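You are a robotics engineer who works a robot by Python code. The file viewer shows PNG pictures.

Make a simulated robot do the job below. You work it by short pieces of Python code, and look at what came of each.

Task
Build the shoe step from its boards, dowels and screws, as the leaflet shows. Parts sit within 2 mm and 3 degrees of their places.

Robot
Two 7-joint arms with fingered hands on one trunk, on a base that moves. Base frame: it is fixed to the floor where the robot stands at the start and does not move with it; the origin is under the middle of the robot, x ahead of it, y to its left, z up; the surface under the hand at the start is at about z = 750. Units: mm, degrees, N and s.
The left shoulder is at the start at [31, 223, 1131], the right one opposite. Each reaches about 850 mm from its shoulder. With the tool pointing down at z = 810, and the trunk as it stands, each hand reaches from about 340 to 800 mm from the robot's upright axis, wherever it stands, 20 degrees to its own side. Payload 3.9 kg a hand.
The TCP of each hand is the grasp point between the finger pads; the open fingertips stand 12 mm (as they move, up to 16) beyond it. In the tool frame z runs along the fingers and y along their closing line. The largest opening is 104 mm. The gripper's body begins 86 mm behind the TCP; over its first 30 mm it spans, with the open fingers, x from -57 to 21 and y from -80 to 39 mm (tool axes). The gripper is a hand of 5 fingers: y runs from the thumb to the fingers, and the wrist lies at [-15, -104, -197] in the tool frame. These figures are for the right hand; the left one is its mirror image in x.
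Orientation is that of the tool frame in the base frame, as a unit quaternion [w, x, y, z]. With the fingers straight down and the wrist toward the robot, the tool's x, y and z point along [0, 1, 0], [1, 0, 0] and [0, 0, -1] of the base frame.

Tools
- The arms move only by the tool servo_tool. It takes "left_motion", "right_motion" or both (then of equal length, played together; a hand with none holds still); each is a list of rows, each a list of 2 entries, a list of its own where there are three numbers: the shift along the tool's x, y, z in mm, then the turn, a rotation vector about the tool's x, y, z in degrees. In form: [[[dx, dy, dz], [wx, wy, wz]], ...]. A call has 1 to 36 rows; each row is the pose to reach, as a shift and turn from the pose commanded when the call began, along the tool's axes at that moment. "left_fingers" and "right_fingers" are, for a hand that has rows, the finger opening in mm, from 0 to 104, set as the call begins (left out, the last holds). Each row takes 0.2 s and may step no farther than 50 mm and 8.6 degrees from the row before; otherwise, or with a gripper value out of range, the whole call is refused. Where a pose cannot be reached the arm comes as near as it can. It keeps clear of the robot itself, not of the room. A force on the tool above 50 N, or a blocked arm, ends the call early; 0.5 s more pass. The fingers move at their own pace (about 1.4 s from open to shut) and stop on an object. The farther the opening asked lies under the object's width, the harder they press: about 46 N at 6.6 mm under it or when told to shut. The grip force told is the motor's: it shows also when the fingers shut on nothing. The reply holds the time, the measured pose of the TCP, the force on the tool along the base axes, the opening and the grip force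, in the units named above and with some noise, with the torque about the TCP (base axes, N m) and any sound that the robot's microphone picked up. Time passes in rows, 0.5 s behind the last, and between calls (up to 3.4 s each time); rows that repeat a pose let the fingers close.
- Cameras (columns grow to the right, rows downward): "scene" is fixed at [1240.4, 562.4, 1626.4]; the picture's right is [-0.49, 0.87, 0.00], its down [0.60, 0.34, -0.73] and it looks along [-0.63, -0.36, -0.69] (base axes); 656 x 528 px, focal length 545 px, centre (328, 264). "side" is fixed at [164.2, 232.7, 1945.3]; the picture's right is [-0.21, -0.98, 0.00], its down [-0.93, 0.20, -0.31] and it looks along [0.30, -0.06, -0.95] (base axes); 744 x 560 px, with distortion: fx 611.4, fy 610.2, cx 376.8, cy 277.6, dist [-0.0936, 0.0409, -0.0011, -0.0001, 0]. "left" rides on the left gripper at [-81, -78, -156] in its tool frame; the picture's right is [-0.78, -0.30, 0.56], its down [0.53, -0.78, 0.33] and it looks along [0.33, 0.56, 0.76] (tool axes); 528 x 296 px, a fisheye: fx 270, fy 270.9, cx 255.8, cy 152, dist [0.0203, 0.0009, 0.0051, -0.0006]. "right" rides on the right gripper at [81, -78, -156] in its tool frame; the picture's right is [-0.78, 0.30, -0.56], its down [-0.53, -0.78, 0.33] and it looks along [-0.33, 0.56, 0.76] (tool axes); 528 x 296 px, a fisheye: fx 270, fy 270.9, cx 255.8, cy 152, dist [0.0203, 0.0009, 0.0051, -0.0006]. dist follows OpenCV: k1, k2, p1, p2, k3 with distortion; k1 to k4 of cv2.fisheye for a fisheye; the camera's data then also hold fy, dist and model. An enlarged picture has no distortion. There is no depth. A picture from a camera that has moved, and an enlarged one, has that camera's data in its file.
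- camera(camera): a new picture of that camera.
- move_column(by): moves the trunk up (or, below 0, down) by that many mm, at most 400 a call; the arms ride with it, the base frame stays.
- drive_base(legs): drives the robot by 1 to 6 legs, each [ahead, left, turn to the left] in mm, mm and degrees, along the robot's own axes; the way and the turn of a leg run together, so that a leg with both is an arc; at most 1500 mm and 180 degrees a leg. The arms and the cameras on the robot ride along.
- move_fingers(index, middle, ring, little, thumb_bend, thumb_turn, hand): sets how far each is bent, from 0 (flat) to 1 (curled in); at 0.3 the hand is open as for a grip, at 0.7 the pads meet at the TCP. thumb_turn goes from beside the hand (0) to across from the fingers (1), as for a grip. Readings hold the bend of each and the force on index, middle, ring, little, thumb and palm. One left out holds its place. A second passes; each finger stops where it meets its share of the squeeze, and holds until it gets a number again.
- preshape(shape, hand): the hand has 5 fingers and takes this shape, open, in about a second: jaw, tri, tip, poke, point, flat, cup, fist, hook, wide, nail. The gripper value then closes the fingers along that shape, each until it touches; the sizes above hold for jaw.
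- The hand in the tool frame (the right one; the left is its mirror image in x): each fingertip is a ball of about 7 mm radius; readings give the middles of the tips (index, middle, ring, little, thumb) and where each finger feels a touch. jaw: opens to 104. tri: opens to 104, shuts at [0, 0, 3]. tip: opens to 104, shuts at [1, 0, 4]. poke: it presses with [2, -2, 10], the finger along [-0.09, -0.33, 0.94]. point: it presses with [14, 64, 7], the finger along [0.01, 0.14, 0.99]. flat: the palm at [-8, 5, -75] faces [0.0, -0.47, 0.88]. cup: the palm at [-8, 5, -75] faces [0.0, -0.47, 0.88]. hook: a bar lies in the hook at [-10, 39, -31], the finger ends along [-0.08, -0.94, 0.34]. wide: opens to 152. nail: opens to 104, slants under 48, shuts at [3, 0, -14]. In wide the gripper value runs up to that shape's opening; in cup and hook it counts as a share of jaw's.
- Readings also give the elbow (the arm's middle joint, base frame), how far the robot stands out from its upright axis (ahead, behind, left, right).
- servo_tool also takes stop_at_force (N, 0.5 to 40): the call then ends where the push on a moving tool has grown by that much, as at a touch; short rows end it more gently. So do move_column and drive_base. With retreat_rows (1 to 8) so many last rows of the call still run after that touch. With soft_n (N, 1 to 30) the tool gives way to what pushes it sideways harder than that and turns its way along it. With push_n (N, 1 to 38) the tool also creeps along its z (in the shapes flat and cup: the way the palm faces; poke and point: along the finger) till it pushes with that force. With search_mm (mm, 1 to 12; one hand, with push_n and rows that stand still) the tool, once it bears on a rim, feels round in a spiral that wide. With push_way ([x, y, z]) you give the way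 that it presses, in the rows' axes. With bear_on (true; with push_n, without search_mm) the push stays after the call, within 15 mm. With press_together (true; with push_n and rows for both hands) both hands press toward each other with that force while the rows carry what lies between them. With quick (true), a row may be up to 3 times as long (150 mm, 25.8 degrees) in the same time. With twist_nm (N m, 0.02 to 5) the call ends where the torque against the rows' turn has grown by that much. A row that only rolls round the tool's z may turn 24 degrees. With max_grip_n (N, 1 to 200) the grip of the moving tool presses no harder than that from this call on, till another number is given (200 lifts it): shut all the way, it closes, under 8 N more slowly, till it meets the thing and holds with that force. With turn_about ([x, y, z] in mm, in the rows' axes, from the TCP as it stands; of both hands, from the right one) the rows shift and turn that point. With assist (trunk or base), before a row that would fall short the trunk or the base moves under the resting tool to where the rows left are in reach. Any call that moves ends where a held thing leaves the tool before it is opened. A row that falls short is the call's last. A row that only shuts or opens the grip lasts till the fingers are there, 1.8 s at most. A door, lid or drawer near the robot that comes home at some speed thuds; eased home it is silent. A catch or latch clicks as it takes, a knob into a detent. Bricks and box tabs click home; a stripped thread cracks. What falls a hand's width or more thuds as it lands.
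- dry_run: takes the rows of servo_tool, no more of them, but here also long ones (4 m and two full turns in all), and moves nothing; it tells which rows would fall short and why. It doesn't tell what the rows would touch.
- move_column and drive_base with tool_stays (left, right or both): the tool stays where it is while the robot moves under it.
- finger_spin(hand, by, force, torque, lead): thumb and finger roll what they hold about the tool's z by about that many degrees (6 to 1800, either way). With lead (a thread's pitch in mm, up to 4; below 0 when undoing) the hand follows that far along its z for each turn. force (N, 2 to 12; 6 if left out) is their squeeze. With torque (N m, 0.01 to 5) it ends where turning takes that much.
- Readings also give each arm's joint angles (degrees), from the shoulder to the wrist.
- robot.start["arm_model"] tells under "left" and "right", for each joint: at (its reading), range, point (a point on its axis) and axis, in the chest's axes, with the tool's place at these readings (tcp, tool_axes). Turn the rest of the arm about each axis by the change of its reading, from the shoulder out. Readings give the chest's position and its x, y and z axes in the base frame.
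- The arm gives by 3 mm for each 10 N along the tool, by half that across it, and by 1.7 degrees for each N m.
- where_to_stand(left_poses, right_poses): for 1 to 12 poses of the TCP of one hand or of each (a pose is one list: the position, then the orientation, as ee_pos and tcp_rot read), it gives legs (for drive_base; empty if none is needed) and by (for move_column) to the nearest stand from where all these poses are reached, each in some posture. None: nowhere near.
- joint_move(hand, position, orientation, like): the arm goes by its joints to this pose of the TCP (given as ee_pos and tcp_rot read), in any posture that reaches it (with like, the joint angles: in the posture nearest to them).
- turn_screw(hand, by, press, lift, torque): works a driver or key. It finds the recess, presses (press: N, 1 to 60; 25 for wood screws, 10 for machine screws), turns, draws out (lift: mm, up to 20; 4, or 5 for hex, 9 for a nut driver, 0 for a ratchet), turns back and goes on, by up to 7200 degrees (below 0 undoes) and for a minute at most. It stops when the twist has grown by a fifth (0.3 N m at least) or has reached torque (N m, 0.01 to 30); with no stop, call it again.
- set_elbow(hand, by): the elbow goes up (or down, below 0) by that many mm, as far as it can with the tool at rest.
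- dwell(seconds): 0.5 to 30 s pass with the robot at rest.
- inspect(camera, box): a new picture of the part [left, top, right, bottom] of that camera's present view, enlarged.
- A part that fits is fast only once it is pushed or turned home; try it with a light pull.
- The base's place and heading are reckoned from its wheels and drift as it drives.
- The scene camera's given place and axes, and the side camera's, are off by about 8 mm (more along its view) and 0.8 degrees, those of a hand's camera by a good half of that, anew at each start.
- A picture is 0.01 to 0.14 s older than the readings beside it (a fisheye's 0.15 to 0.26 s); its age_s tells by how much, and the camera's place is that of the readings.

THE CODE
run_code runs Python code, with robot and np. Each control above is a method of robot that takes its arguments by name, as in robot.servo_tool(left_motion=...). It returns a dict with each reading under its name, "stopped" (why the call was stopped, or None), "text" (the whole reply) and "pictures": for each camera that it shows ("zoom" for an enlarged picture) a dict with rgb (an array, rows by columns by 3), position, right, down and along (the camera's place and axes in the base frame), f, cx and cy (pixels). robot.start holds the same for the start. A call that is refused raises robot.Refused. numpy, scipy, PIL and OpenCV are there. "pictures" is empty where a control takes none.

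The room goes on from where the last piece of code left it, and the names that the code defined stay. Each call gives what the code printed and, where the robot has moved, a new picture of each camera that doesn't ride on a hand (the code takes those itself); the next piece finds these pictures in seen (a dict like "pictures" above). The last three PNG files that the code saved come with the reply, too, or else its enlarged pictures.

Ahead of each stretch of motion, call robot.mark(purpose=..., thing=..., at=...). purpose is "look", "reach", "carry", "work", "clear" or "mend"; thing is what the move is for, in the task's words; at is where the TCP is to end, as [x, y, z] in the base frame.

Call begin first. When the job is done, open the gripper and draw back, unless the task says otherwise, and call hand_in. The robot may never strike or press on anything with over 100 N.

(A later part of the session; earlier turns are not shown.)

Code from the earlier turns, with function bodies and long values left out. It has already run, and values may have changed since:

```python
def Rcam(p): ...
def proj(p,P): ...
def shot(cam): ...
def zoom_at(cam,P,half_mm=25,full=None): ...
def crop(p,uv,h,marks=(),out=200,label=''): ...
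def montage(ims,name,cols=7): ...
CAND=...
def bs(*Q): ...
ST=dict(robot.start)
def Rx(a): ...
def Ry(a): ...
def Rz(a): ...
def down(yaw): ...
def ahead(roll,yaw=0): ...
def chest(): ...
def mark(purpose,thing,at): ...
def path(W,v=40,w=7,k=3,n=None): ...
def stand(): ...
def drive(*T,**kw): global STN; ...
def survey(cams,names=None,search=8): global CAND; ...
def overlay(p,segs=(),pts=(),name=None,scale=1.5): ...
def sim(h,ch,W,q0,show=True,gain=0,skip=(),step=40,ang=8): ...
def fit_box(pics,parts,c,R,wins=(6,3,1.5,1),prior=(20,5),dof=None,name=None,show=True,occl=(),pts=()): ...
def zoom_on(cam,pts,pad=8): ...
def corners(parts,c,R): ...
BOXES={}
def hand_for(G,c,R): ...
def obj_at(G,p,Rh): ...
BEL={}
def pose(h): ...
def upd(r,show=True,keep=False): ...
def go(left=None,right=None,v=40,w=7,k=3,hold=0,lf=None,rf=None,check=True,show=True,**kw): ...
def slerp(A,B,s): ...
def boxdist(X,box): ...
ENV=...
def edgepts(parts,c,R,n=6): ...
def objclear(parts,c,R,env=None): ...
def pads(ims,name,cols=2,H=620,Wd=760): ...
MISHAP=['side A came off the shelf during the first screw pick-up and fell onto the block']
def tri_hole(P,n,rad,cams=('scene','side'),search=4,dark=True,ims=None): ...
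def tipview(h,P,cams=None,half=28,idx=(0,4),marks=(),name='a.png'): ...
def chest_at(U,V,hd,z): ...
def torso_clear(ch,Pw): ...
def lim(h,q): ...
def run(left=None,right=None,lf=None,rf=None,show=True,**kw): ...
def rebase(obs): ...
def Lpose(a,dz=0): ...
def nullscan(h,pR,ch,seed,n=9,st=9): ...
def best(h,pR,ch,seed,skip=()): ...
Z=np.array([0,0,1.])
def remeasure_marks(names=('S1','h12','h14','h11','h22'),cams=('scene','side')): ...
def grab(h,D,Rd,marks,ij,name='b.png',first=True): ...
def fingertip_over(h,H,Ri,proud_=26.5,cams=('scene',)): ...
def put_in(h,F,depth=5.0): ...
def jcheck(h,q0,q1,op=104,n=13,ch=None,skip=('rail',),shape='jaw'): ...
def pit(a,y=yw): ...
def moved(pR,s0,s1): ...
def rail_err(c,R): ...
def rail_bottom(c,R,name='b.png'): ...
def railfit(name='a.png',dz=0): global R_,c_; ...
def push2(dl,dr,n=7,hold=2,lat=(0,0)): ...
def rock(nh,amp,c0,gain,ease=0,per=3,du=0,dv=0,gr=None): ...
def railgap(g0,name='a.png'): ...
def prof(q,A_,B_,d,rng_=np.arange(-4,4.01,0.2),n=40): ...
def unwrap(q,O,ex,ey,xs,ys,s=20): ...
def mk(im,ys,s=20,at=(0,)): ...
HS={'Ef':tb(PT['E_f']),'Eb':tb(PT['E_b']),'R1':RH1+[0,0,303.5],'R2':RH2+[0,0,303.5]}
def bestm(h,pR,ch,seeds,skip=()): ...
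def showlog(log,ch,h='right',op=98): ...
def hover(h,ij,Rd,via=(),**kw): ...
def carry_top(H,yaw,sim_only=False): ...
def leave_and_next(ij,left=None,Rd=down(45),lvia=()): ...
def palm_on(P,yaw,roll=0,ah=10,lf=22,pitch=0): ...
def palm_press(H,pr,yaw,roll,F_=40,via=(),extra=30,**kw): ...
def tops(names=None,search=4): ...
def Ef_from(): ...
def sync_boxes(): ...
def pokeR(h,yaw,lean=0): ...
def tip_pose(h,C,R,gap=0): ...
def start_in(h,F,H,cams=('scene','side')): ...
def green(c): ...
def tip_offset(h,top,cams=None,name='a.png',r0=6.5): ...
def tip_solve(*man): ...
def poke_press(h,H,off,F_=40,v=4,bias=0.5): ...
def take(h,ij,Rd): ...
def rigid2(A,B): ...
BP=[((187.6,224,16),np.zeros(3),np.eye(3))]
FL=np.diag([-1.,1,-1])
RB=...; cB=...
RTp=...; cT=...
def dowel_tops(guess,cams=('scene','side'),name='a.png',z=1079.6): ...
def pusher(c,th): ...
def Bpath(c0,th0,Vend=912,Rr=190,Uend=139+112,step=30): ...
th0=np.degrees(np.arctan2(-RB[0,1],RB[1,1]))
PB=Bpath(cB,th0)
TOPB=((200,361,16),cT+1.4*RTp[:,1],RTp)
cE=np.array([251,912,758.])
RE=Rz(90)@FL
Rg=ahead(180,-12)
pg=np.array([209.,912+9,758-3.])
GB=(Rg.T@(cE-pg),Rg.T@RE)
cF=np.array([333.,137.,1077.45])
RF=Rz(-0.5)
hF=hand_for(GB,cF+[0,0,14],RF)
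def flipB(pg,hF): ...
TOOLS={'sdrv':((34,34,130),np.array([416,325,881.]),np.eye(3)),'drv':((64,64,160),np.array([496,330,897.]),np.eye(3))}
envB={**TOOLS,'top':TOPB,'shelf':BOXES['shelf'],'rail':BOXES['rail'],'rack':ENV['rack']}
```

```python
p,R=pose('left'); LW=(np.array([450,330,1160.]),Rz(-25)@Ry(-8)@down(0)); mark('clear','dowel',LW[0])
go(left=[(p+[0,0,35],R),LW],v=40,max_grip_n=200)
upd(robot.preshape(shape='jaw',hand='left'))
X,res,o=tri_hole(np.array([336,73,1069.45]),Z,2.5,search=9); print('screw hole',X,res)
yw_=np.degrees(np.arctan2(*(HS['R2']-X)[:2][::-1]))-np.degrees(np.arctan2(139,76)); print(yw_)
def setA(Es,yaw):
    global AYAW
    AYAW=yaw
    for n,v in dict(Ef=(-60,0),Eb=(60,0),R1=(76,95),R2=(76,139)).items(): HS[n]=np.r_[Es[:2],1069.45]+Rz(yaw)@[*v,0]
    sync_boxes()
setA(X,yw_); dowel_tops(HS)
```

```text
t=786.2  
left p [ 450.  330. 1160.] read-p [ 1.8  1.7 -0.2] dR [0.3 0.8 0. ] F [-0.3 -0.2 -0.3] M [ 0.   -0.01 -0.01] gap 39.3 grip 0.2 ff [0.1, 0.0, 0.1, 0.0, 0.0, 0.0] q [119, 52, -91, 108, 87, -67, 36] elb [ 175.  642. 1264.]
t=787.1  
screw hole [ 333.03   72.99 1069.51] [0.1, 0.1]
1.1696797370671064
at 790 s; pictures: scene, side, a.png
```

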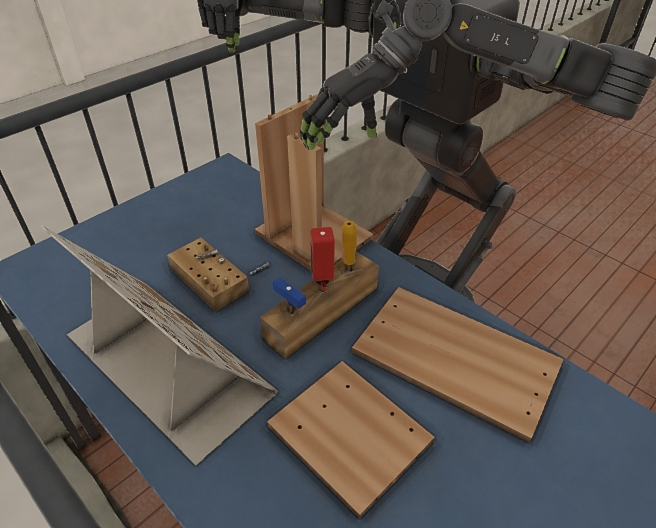

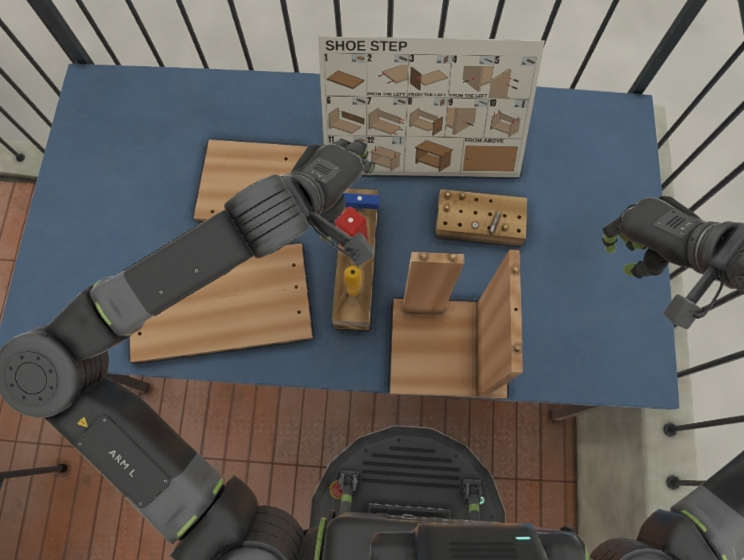

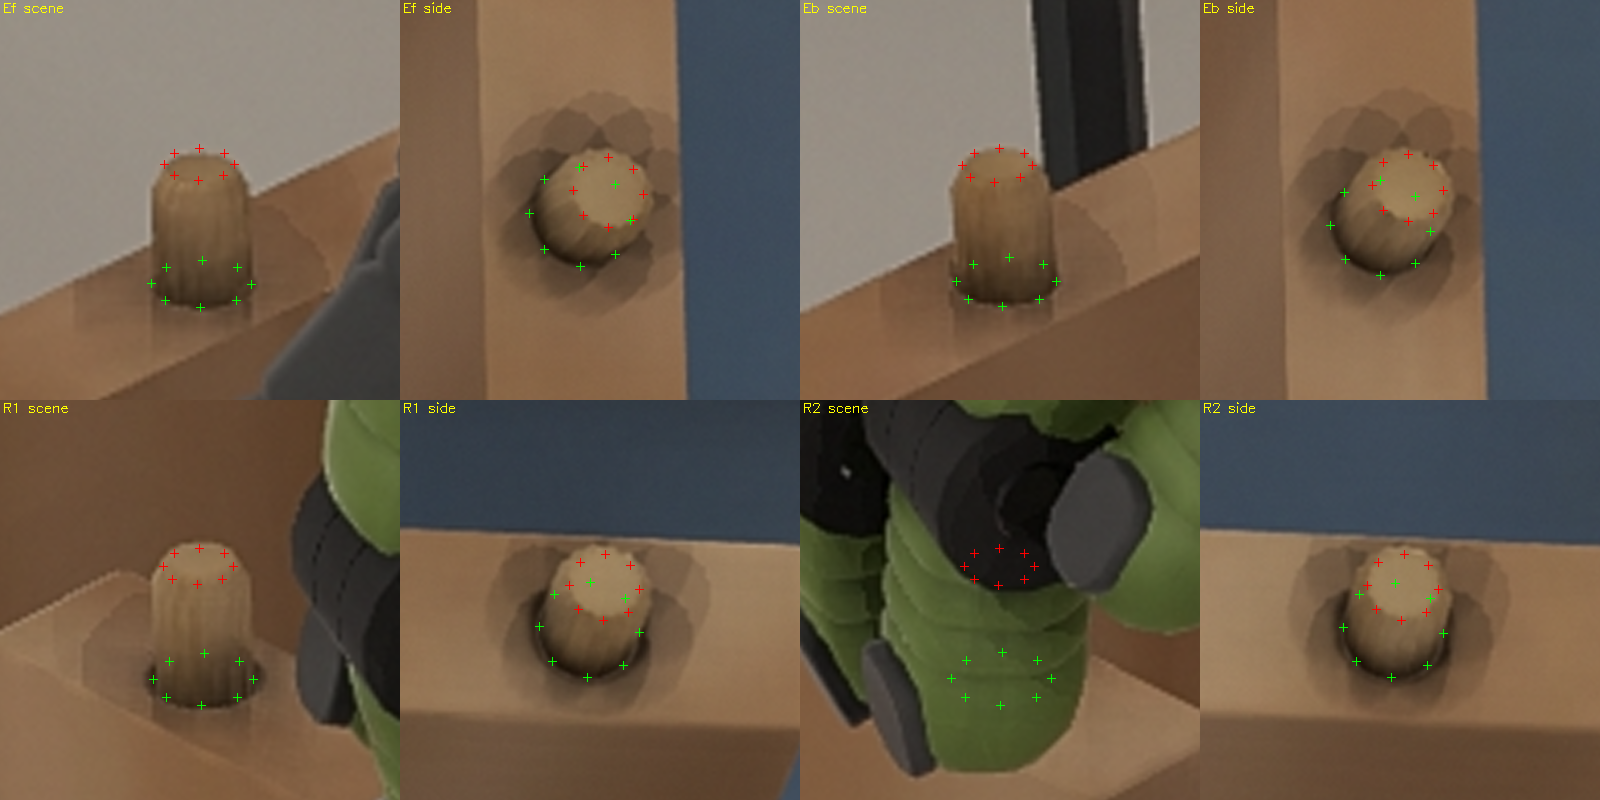

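```python
mark('reach','right side',pusher(*PB[0])[0])
drive((20,490,0))
good=['B_f','B_s','B_b','B_r1','B_r2','T_l1','T_ls','T_l2','T_r1','T_rs','T_r2','S1','key','h12','h14','h11','h22']
survey(['left','right'],good,search=12)
print([(k,o['n']) for k,o in enumerate(CAND)])
```

```text
t=792.0  
legs [[68.8, 315.9, 0.4]] stand (array([ 21.94, 480.39]), np.float64(0.025898061854146493))
[(0, 'B_f'), (1, 'B_s'), (2, 'B_b'), (3, 'B_r1'), (4, 'B_r2'), (5, 'T_r1'), (6, 'T_rs'), (7, 'T_r2'), (8, 'S1'), (9, 'key'), (10, 'h12'), (11, 'h14'), (12, 'h11'), (13, 'h22'), (14, 'B_f'), (15, 'B_s'), (16, 'B_b'), (17, 'B_r1'), (18, 'B_r2'), (19, 'T_l1'), (20, 'T_ls'), (21, 'T_l2'), (22, 'T_r1'), (23, 'T_rs'), (24, 'T_r2'), (25, 'S1'), (26, 'key'), (27, 'h12'), (28, 'h14'), (29, 'h22')]
at 796 s; pictures: scene, side, a.png
```

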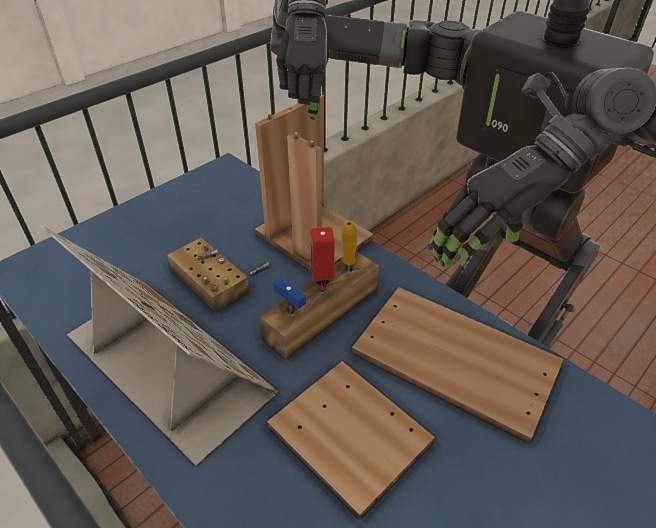

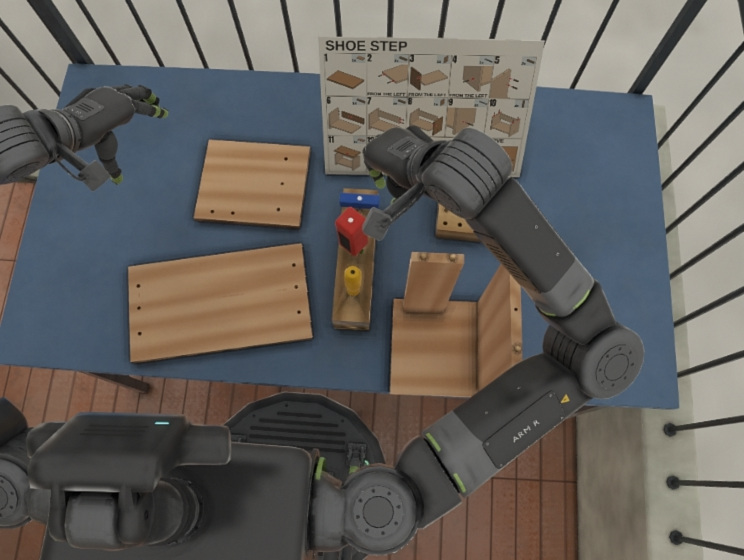

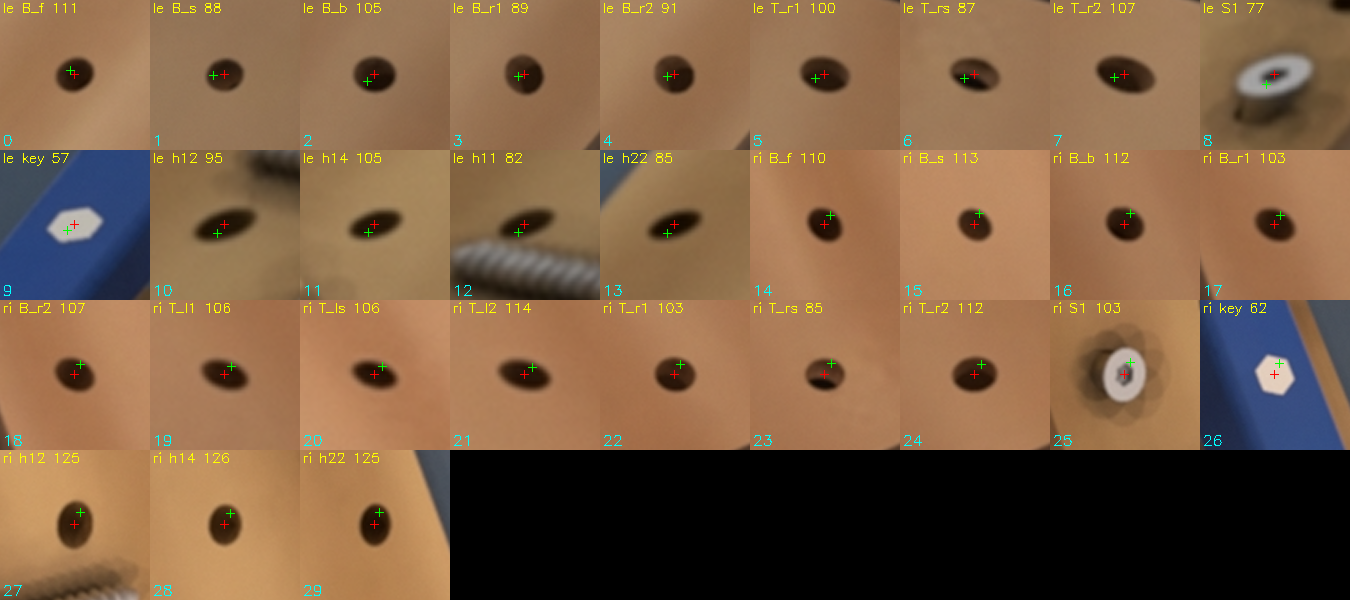

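```python
rebase([CAND[i] for i in range(30) if i not in(0,1,2,12)])
print(ST['left_fingertips'])
s_=pusher(*PB[0]); n0=Rz(th0)@np.array([0,1,0.]); st0=(s_[0]-9*n0,s_[1])
W=[(np.array([620,520,980.]),slerp(pose('left')[1],s_[1],0.7)),(st0[0]+[0,8,70],s_[1]),(st0[0]+[0,0,25],s_[1]),st0]
q_,log=sim('left',chest(),[pose('left')]+W,np.array(ST['left_joint angles'],float))
go(left=W,v=42)
tipview('left',st0[0],cams=('left','scene','side'),half=90,idx=(0,1,2,4))
```

```text
base [ 1.57  1.48 -0.05  0.53] res [1.03 0.88 0.55 0.46 0.39 1.14 0.84 1.11 1.11 1.18 0.55 0.53 0.6  0.28 0.32 0.03 0.17 0.25 0.43 0.42 0.44 0.78 0.6  0.83 0.76 0.84] stand (array([ 23.25, 482.58]), np.float64(-0.020726077823190924))
[[-5.4, 58.4, 3.0], [11.2, 60.0, 4.4], [26.7, 59.6, 0.1], [43.7, 55.1, -18.5], [0.1, -59.9, 0.9]]
  [620. 520. 980.] [  99   27 -100   86   68  -52   54] err 0.0 elbow [ 347.  833. 1200.] clear (184, 'cam', 'drv')
  [657. 432. 834.] [  84    5 -103   57   62  -42   56] err 0.0 elbow [ 370.  716. 1111.] clear (46, 'cam', 'drv')
  [657. 424. 788.] [  79    2 -104   50   61  -37   55] err 0.0 elbow [ 364.  695. 1084.] clear (34, 'cam', 'drv')
  [657. 424. 764.] [  76    0 -105   46   61  -35   54] err 0.0 elbow [ 359.  685. 1069.] clear (23, 'cam', 'key')
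t=801.9  
left p [657.4 424.4 763.5] read-p [ 0.4 -0.7 -2.1] dR [-0.1 -0.3  0.2] F [-1.   0.6  3.1] M [-0.   -0.18  0.06] gap 97.7 grip 0.1 ff [1.1, 2.5, 0.1, 0.0, 0.1, 0.0] q [75, 0, -103, 45, 59, -35, 54] elb [ 361.  685. 1063.]
at 803 s; pictures: scene, side, a.png
```

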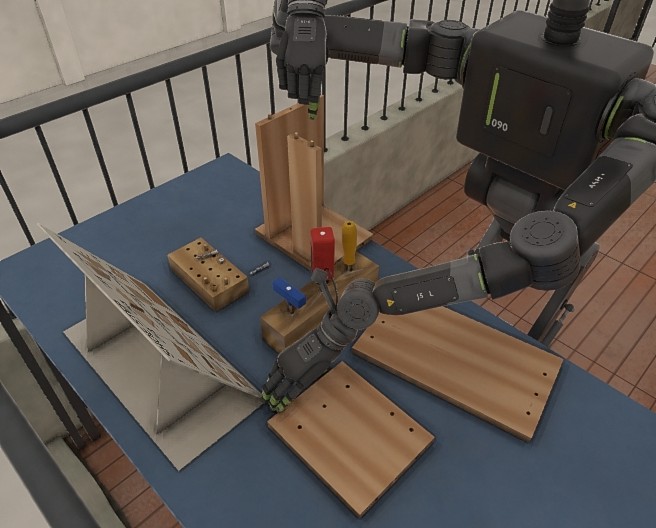

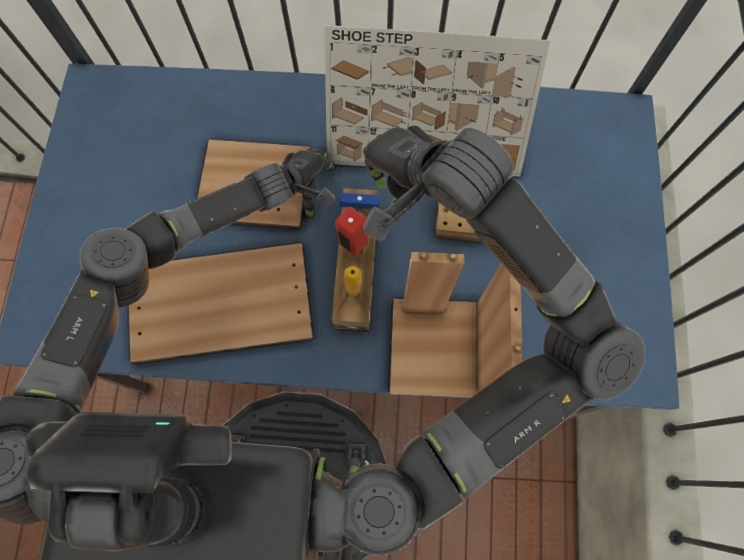

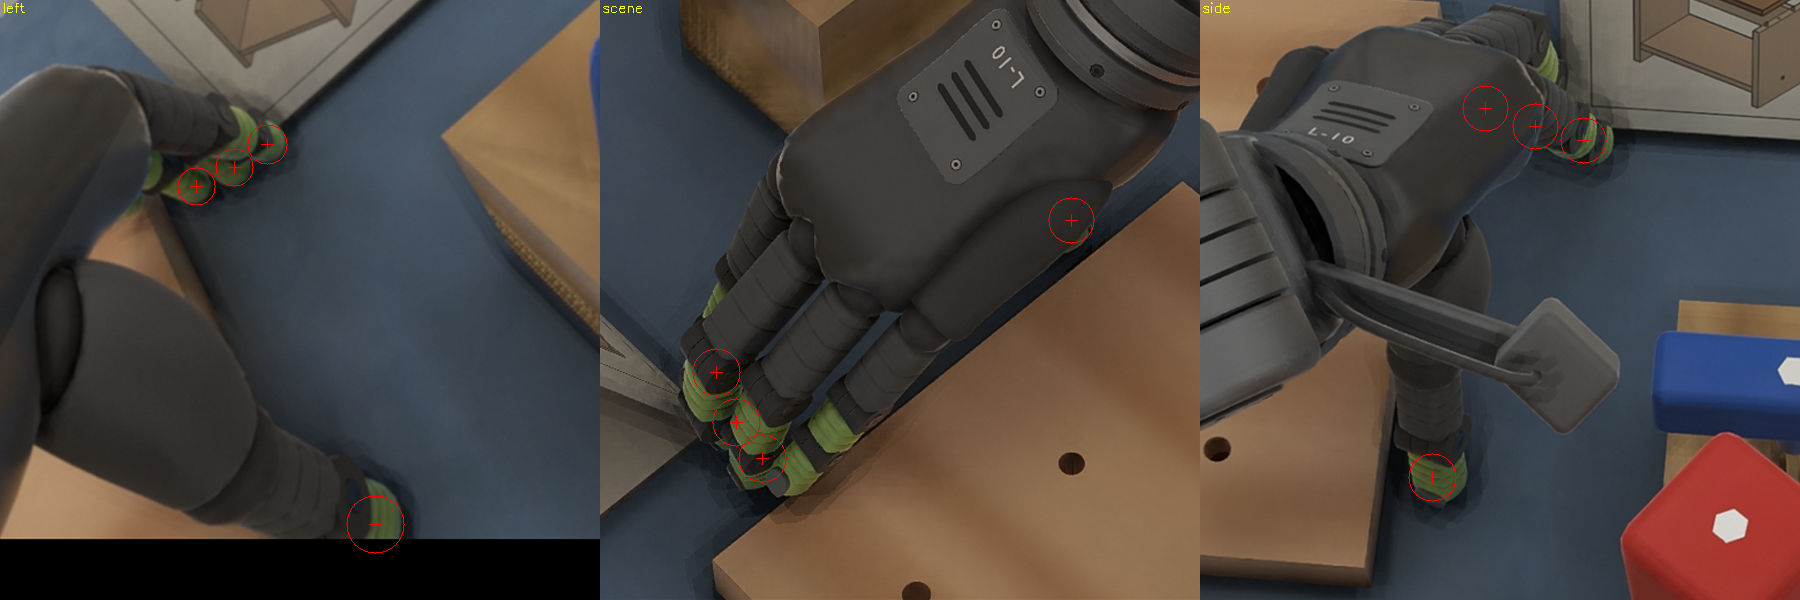

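```python
MISHAP.append('left fingertip nudged the leaflet stand ~2 cm at one corner (t=802)')
def pushto(c,t,eo=-6,dz=2.0):
    p,R=pusher(c,t); return p+Rz(t)@[eo,0,dz],R
mark('carry','right side',pushto(*PB[-1])[0])
p,R=pose('left'); i1=max(i for i,(c,t) in enumerate(PB) if abs(t-th0)<1e-6); print(i1,len(PB),PB[i1])
L=[(p+[-4,1,2],R),(p+[-6,5,2],R),(pushto(*PB[0])[0]+2*n0,R)]; L+=path([L[-1],pushto(*PB[i1])],v=22,k=3)
run(left=L); BEL['left']=L[-1]
def Bfit(c,t,name='a.png',cams=('side','scene'),wins=(12,6,3,1.5)):
    global cB,RB,thB
    c=np.r_[np.array(c)[:2],758]; R=Rz(t)@FL
    cB,RB=fit_box([zoom_on(k,corners(BP,c,R),25) for k in cams],BP,c,R,wins=wins,dof=[1,1,0,0,0,1],name=name,prior=(40,10)); thB=np.degrees(np.arctan2(-RB[0,1],RB[1,1])); print('B off plan',(cB-c).round(1),round(thB-t,1))
Bfit(*PB[i1])
```

```text
6 31 (array([666.82, 718.03]), np.float64(-1.1974072804354357))
t=805.7  
left p [655.2 584.9 764.4] read-p [0. 0. 0.] dR [0. 0. 0.] F [-0.1 -1.4  0.1] M [ 0.01 -0.01 -0.03] gap 100.7 grip 0.1 ff [0.1, 0.1, 0.9, 0.0, 0.3, 0.0] q [78, 24, -105, 64, 62, -30, 48] elb [ 343.  820. 1085.]
fit c [668.51 717.06 758.  ] axes [[-0.9988, 0.0487, 0.0], [0.0487, 0.9988, 0.0], [0.0, 0.0, -1.0]] n/med [(160, 0.15), (104, 0.36)]
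B off plan [ 1.7 -1.   0. ] -1.6
at 806 s; pictures: scene, side, a.png
```

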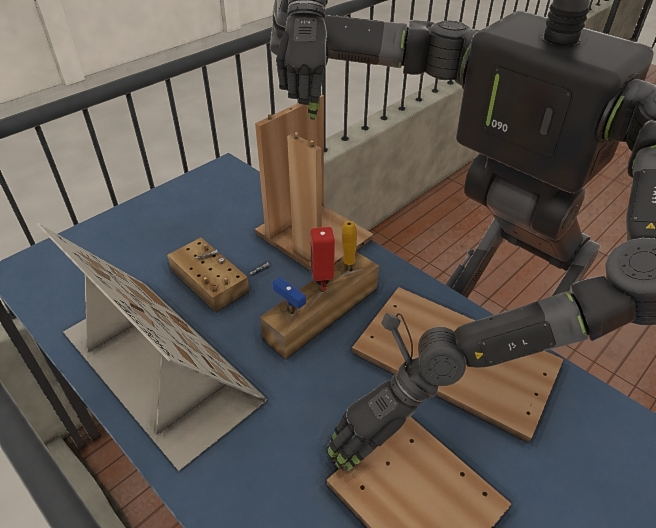

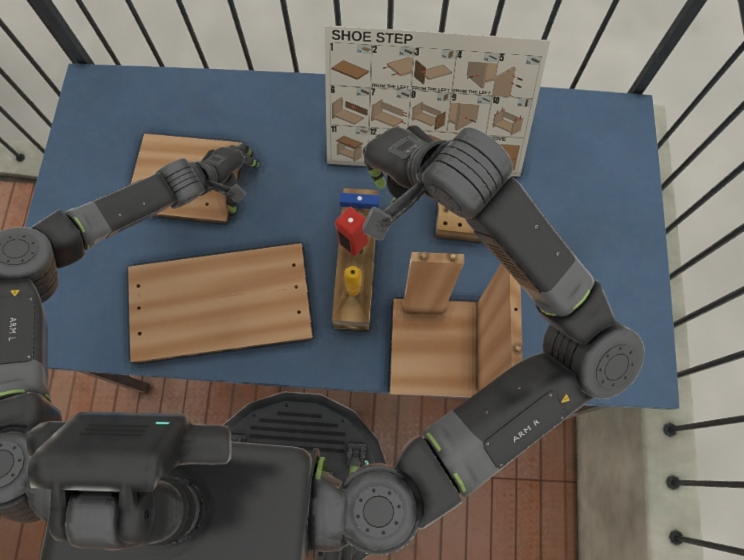

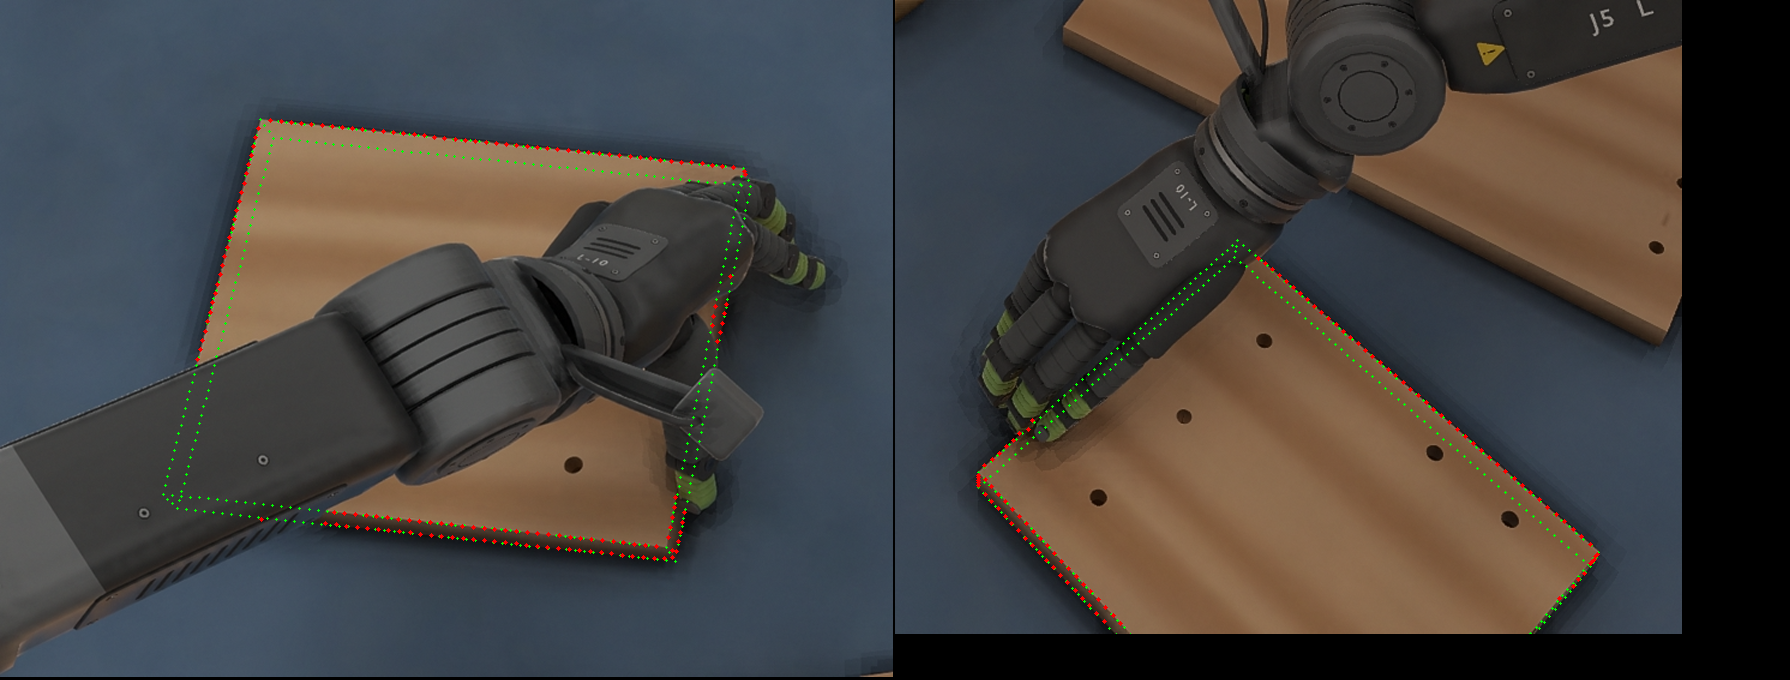

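```python
i2=i1+11
L=path([pose('left')]+[pushto(c,t) for c,t in PB[i1+1:i2+1]],v=22,w=5,k=3); run(left=L); BEL['left']=L[-1]
Bfit(*PB[i2]); print(PB[i2],int(boxdist(edgepts(BP,cB,RB,25),TOPB).min()))
```

```text
t=809.1  
left p [680.7 819.1 763.7] read-p [0. 0. 0.] dR [0. 0. 0.] F [ 2.  -0.7 -0.2] M [ 0.01  0.01 -0.1 ] gap 100.7 grip 0.1 ff [0.0, 0.0, 1.7, 0.0, 0.0, 0.0] q [76, 33, -100, 57, 44, -56, 99] elb [ 322.  865. 1079.]
fit c [570.87 889.21 758.  ] axes [[-0.4999, -0.8661, 0.0], [-0.8661, 0.4999, 0.0], [0.0, 0.0, -1.0]] n/med [(127, 0.22), (76, 0.28)]
B off plan [3.3 0.2 0. ] -1.5
(array([567.52, 888.98]), np.float64(61.50081022486393)) 40
at 809 s; pictures: scene, side, a.png
```

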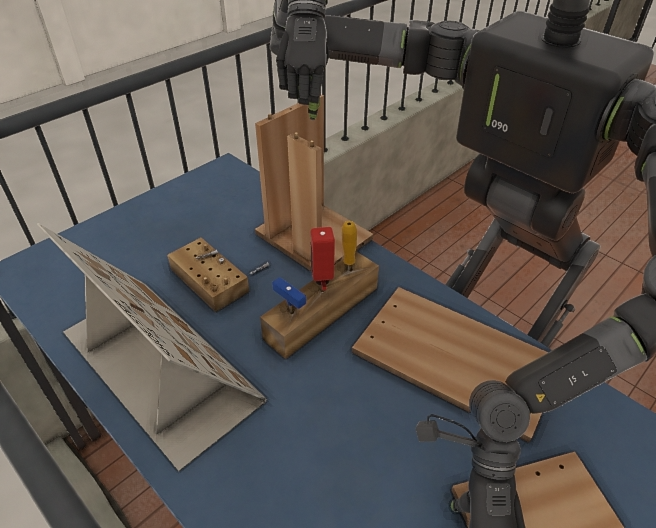

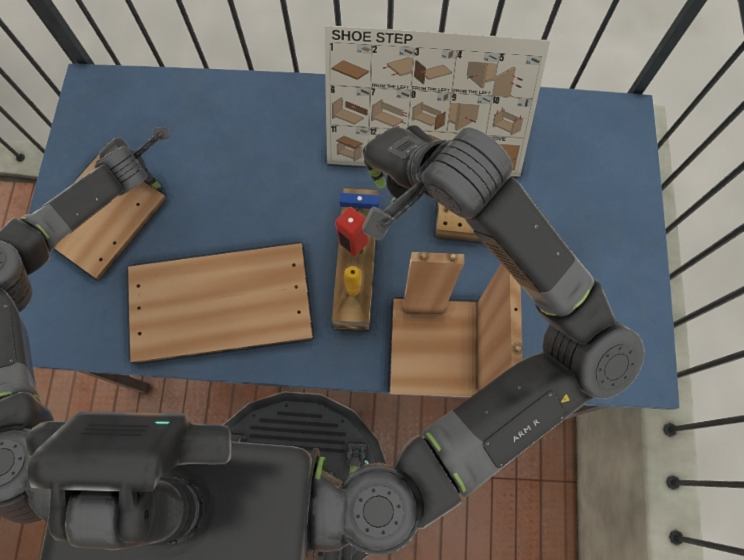

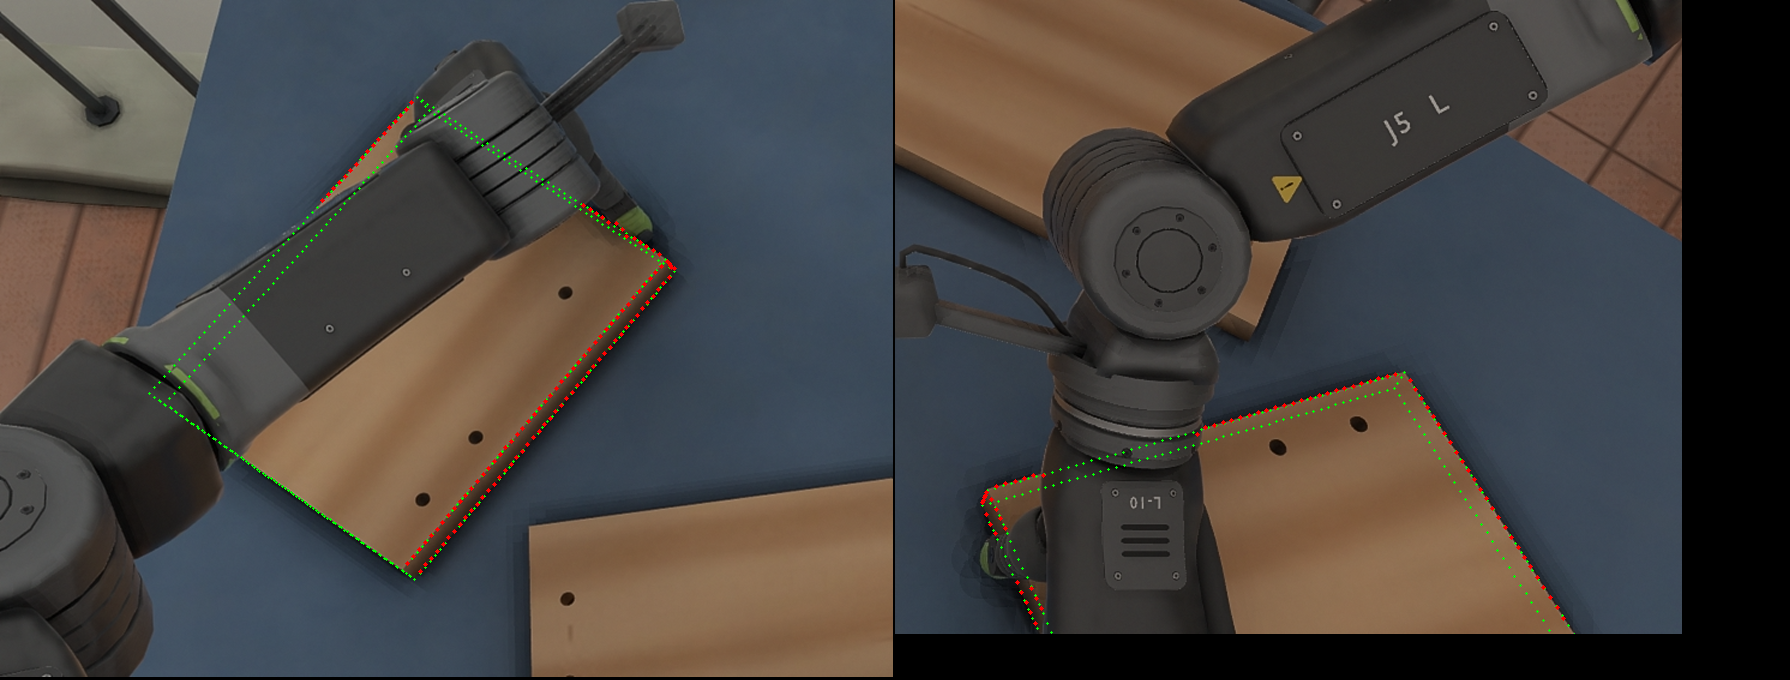

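```python
W=[pushto(c,t+1.5) for c,t in PB[i2+1:] if c[0]>320]+[pushto(np.array([290,PB[-1][0][1]]),91.5)]
L=path([pose('left')]+W,v=24,w=5,k=3); run(left=L); BEL['left']=L[-1]
Bfit([292,912],90)
q=zoom_at('side',bs([237,780,750]),60); q2=zoom_at('scene',bs([237,800,750]),60)
pads([overlay(x,[([237,700,750],[237,820,750])],scale=1) for x in(q,q2)],'b.png')
```

```text
t=812.9  
left p [424.  908.2 763.7] read-p [0. 0. 0.] dR [0. 0. 0.] F [ 1.  -0.9  0.5] M [ 0.03 -0.01  0.03] gap 99.4 grip 0.1 ff [0.0, 0.0, 0.5, 0.0, 1.1, 0.0] q [71, 66, -105, 110, 34, -84, 142] elb [ 182.  998. 1107.]
fit c [295.07 911.71 758.  ] axes [[-0.0038, -1.0, 0.0], [-1.0, 0.0038, 0.0], [0.0, 0.0, -1.0]] n/med [(224, 0.27), (61, 0.38)]
B off plan [ 3.1 -0.3  0. ] -0.2
at 813 s; pictures: scene, side, a.png, b.png
```

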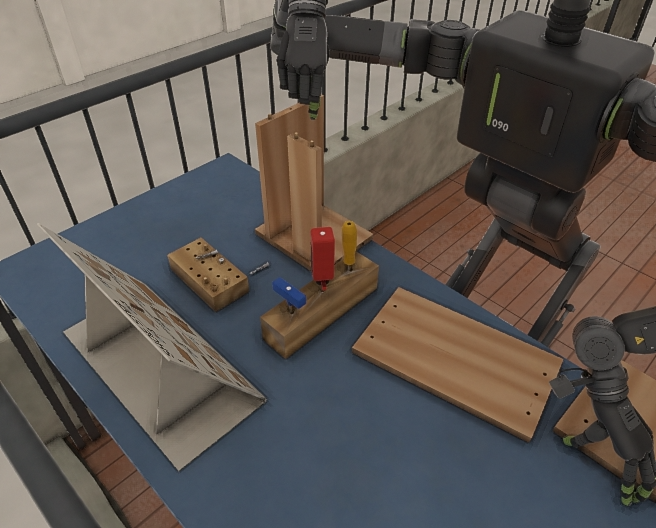

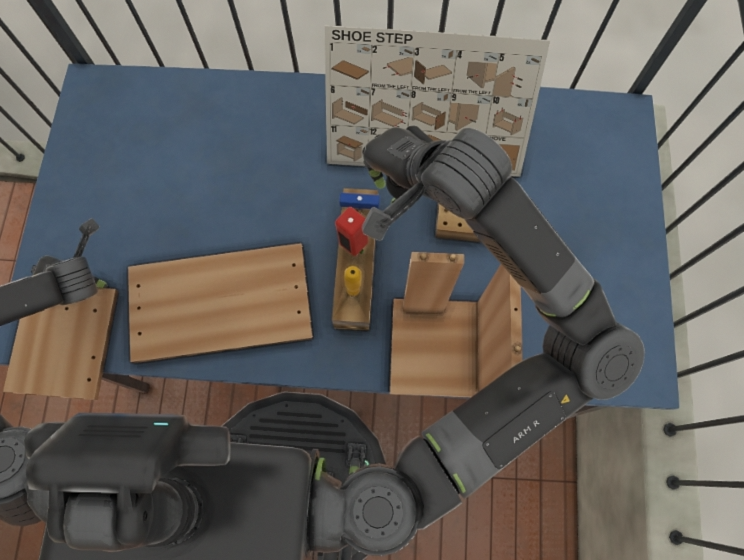

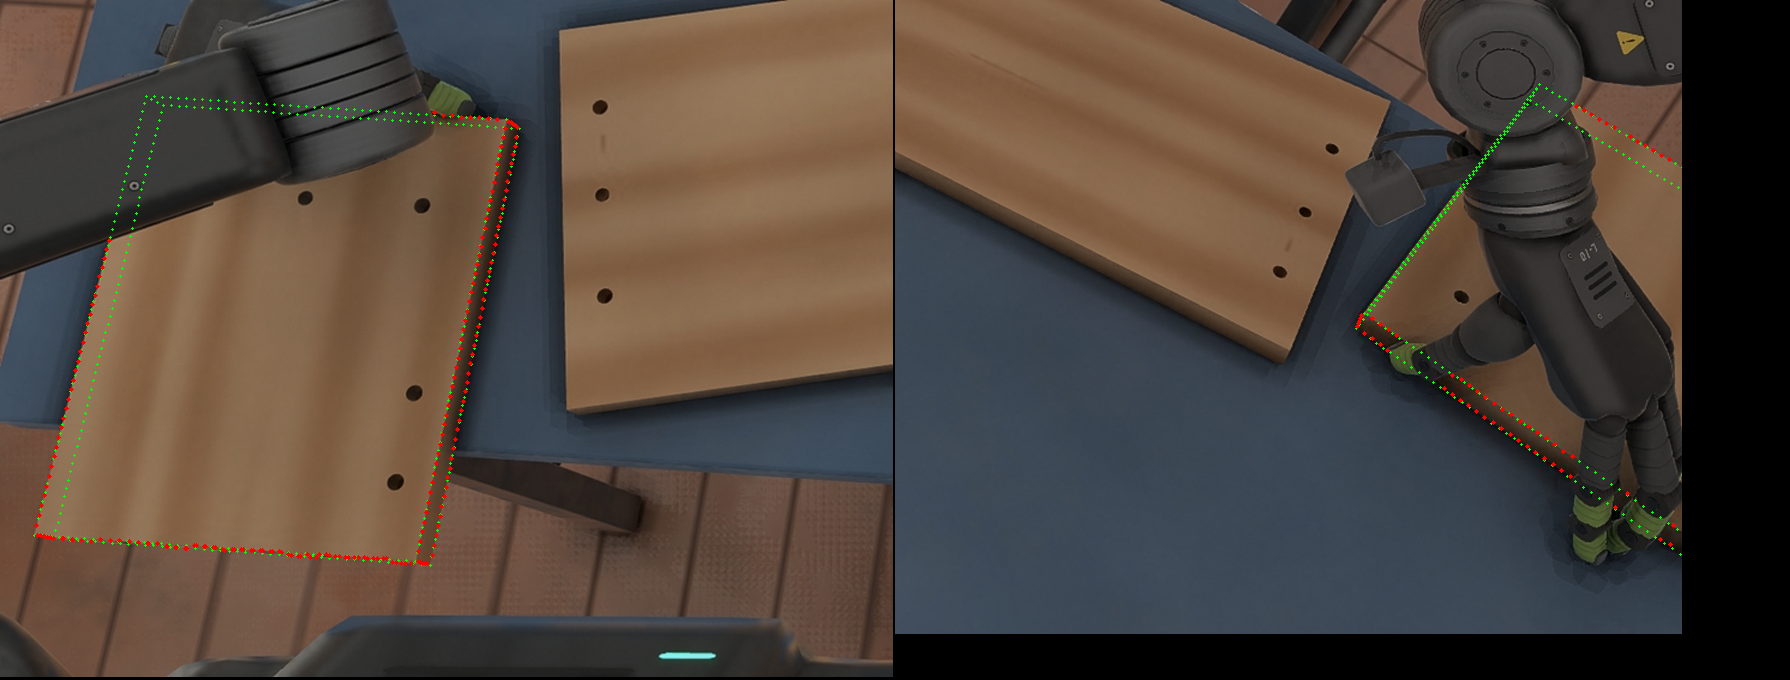

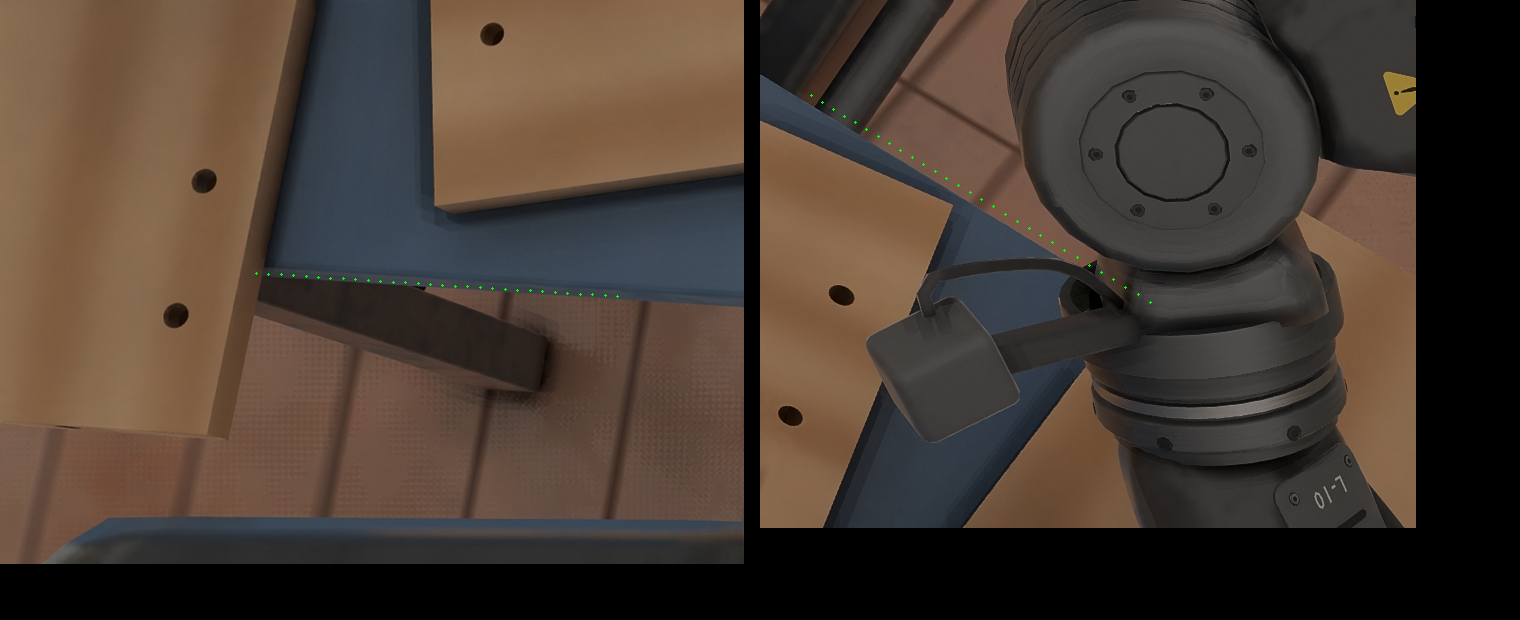

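```python
import inspect as _insp
print(stand(), pose('left')[0].round(1), pose('right')[0].round(1))
Bfit(cB,thB)
print(cB,thB)
s1=shot('scene'); s2=shot('side')
from PIL import Image
Image.fromarray(s1['rgb']).save('b.png'); Image.fromarray(s2['rgb']).save('c.png')
print(pushto(cB,91.5)[0])
```

```text
(array([ 23.22, 482.68]), np.float64(-0.012706880853723849)) [422.6 906.2 765.5] [ 454.   272.  1188.6]
fit c [295.04 911.72 758.  ] axes [[-0.0035, -1.0, 0.0], [-1.0, 0.0035, 0.0], [0.0, 0.0, -1.0]] n/med [(222, 0.27), (58, 0.43)]
B off plan [-0.  0.  0.] 0.0
[295.04 911.72 758.  ] 89.80176129242521
[427.62 905.95 765.5 ]
at 813 s; pictures: a.png, b.png, c.png
```

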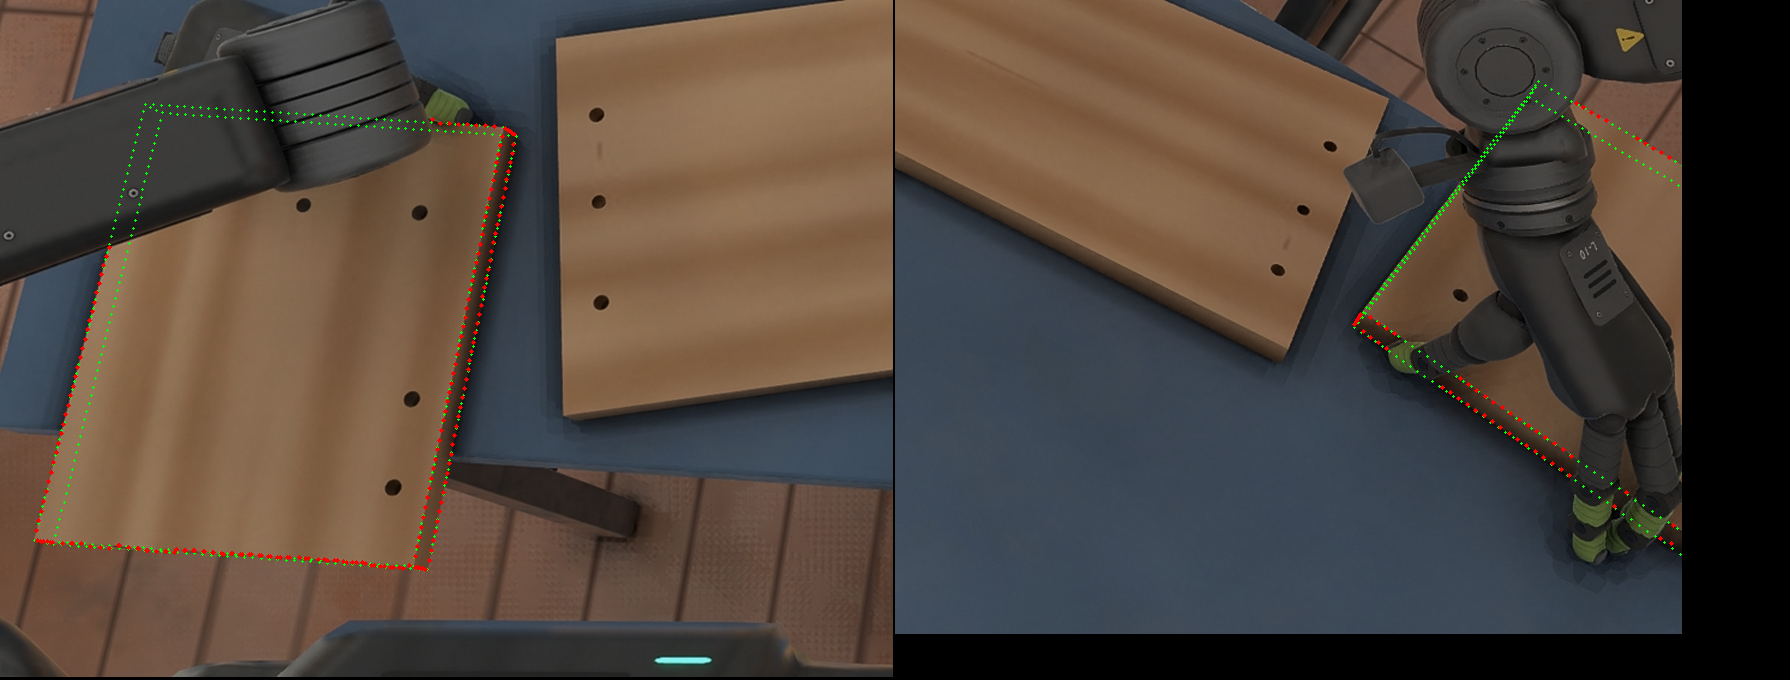

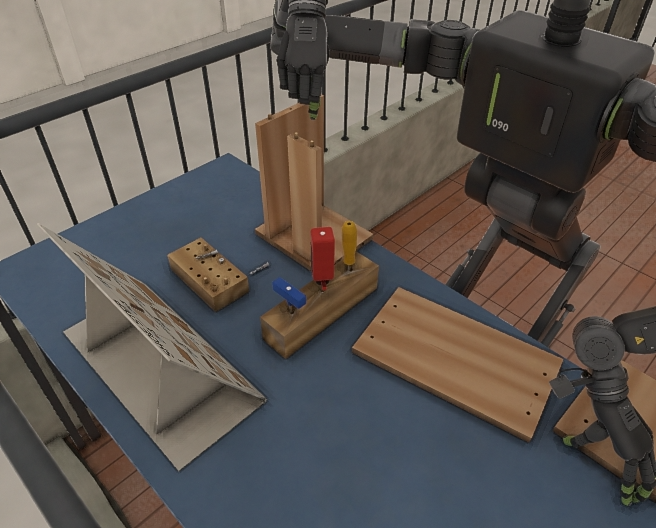

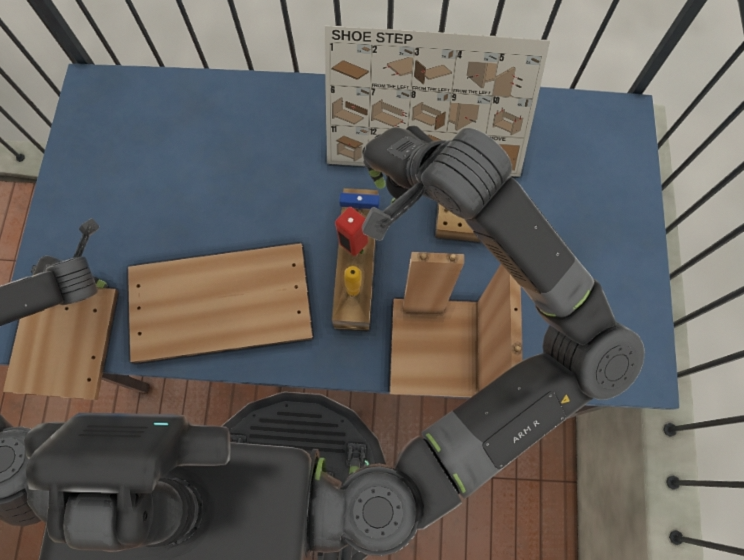

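```python
p,R=pose('left')
tgt=(np.array([p[0]-37,p[1],p[2]]),R)
mark('work','right side (board B)',tgt[0])
go(left=[tgt],v=10,w=3)
Bfit((258,911.7),89.8)
print(cB,thB)
```

```text
t=814.6  
left p [385.6 906.2 765.5] read-p [ 1.2  0.1 -1.2] dR [ 0.  -0.1 -0.2] F [1.6 0.  0.2] M [-0.03 -0.02 -0.03] gap 100.2 grip 0.0 ff [0.0, 0.0, 0.9, 0.1, 0.7, 0.0] q [68, 71, -106, 117, 31, -86, 145] elb [ 159. 1007. 1113.]
fit c [256.07 910.54 758.  ] axes [[-0.0031, -1.0, 0.0], [-1.0, 0.0031, 0.0], [0.0, 0.0, -1.0]] n/med [(166, 0.23), (54, 0.46)]
B off plan [-1.9 -1.2  0. ] 0.0
[256.07 910.54 758.  ] 89.82483397506515
at 815 s; pictures: scene, side, a.png
```

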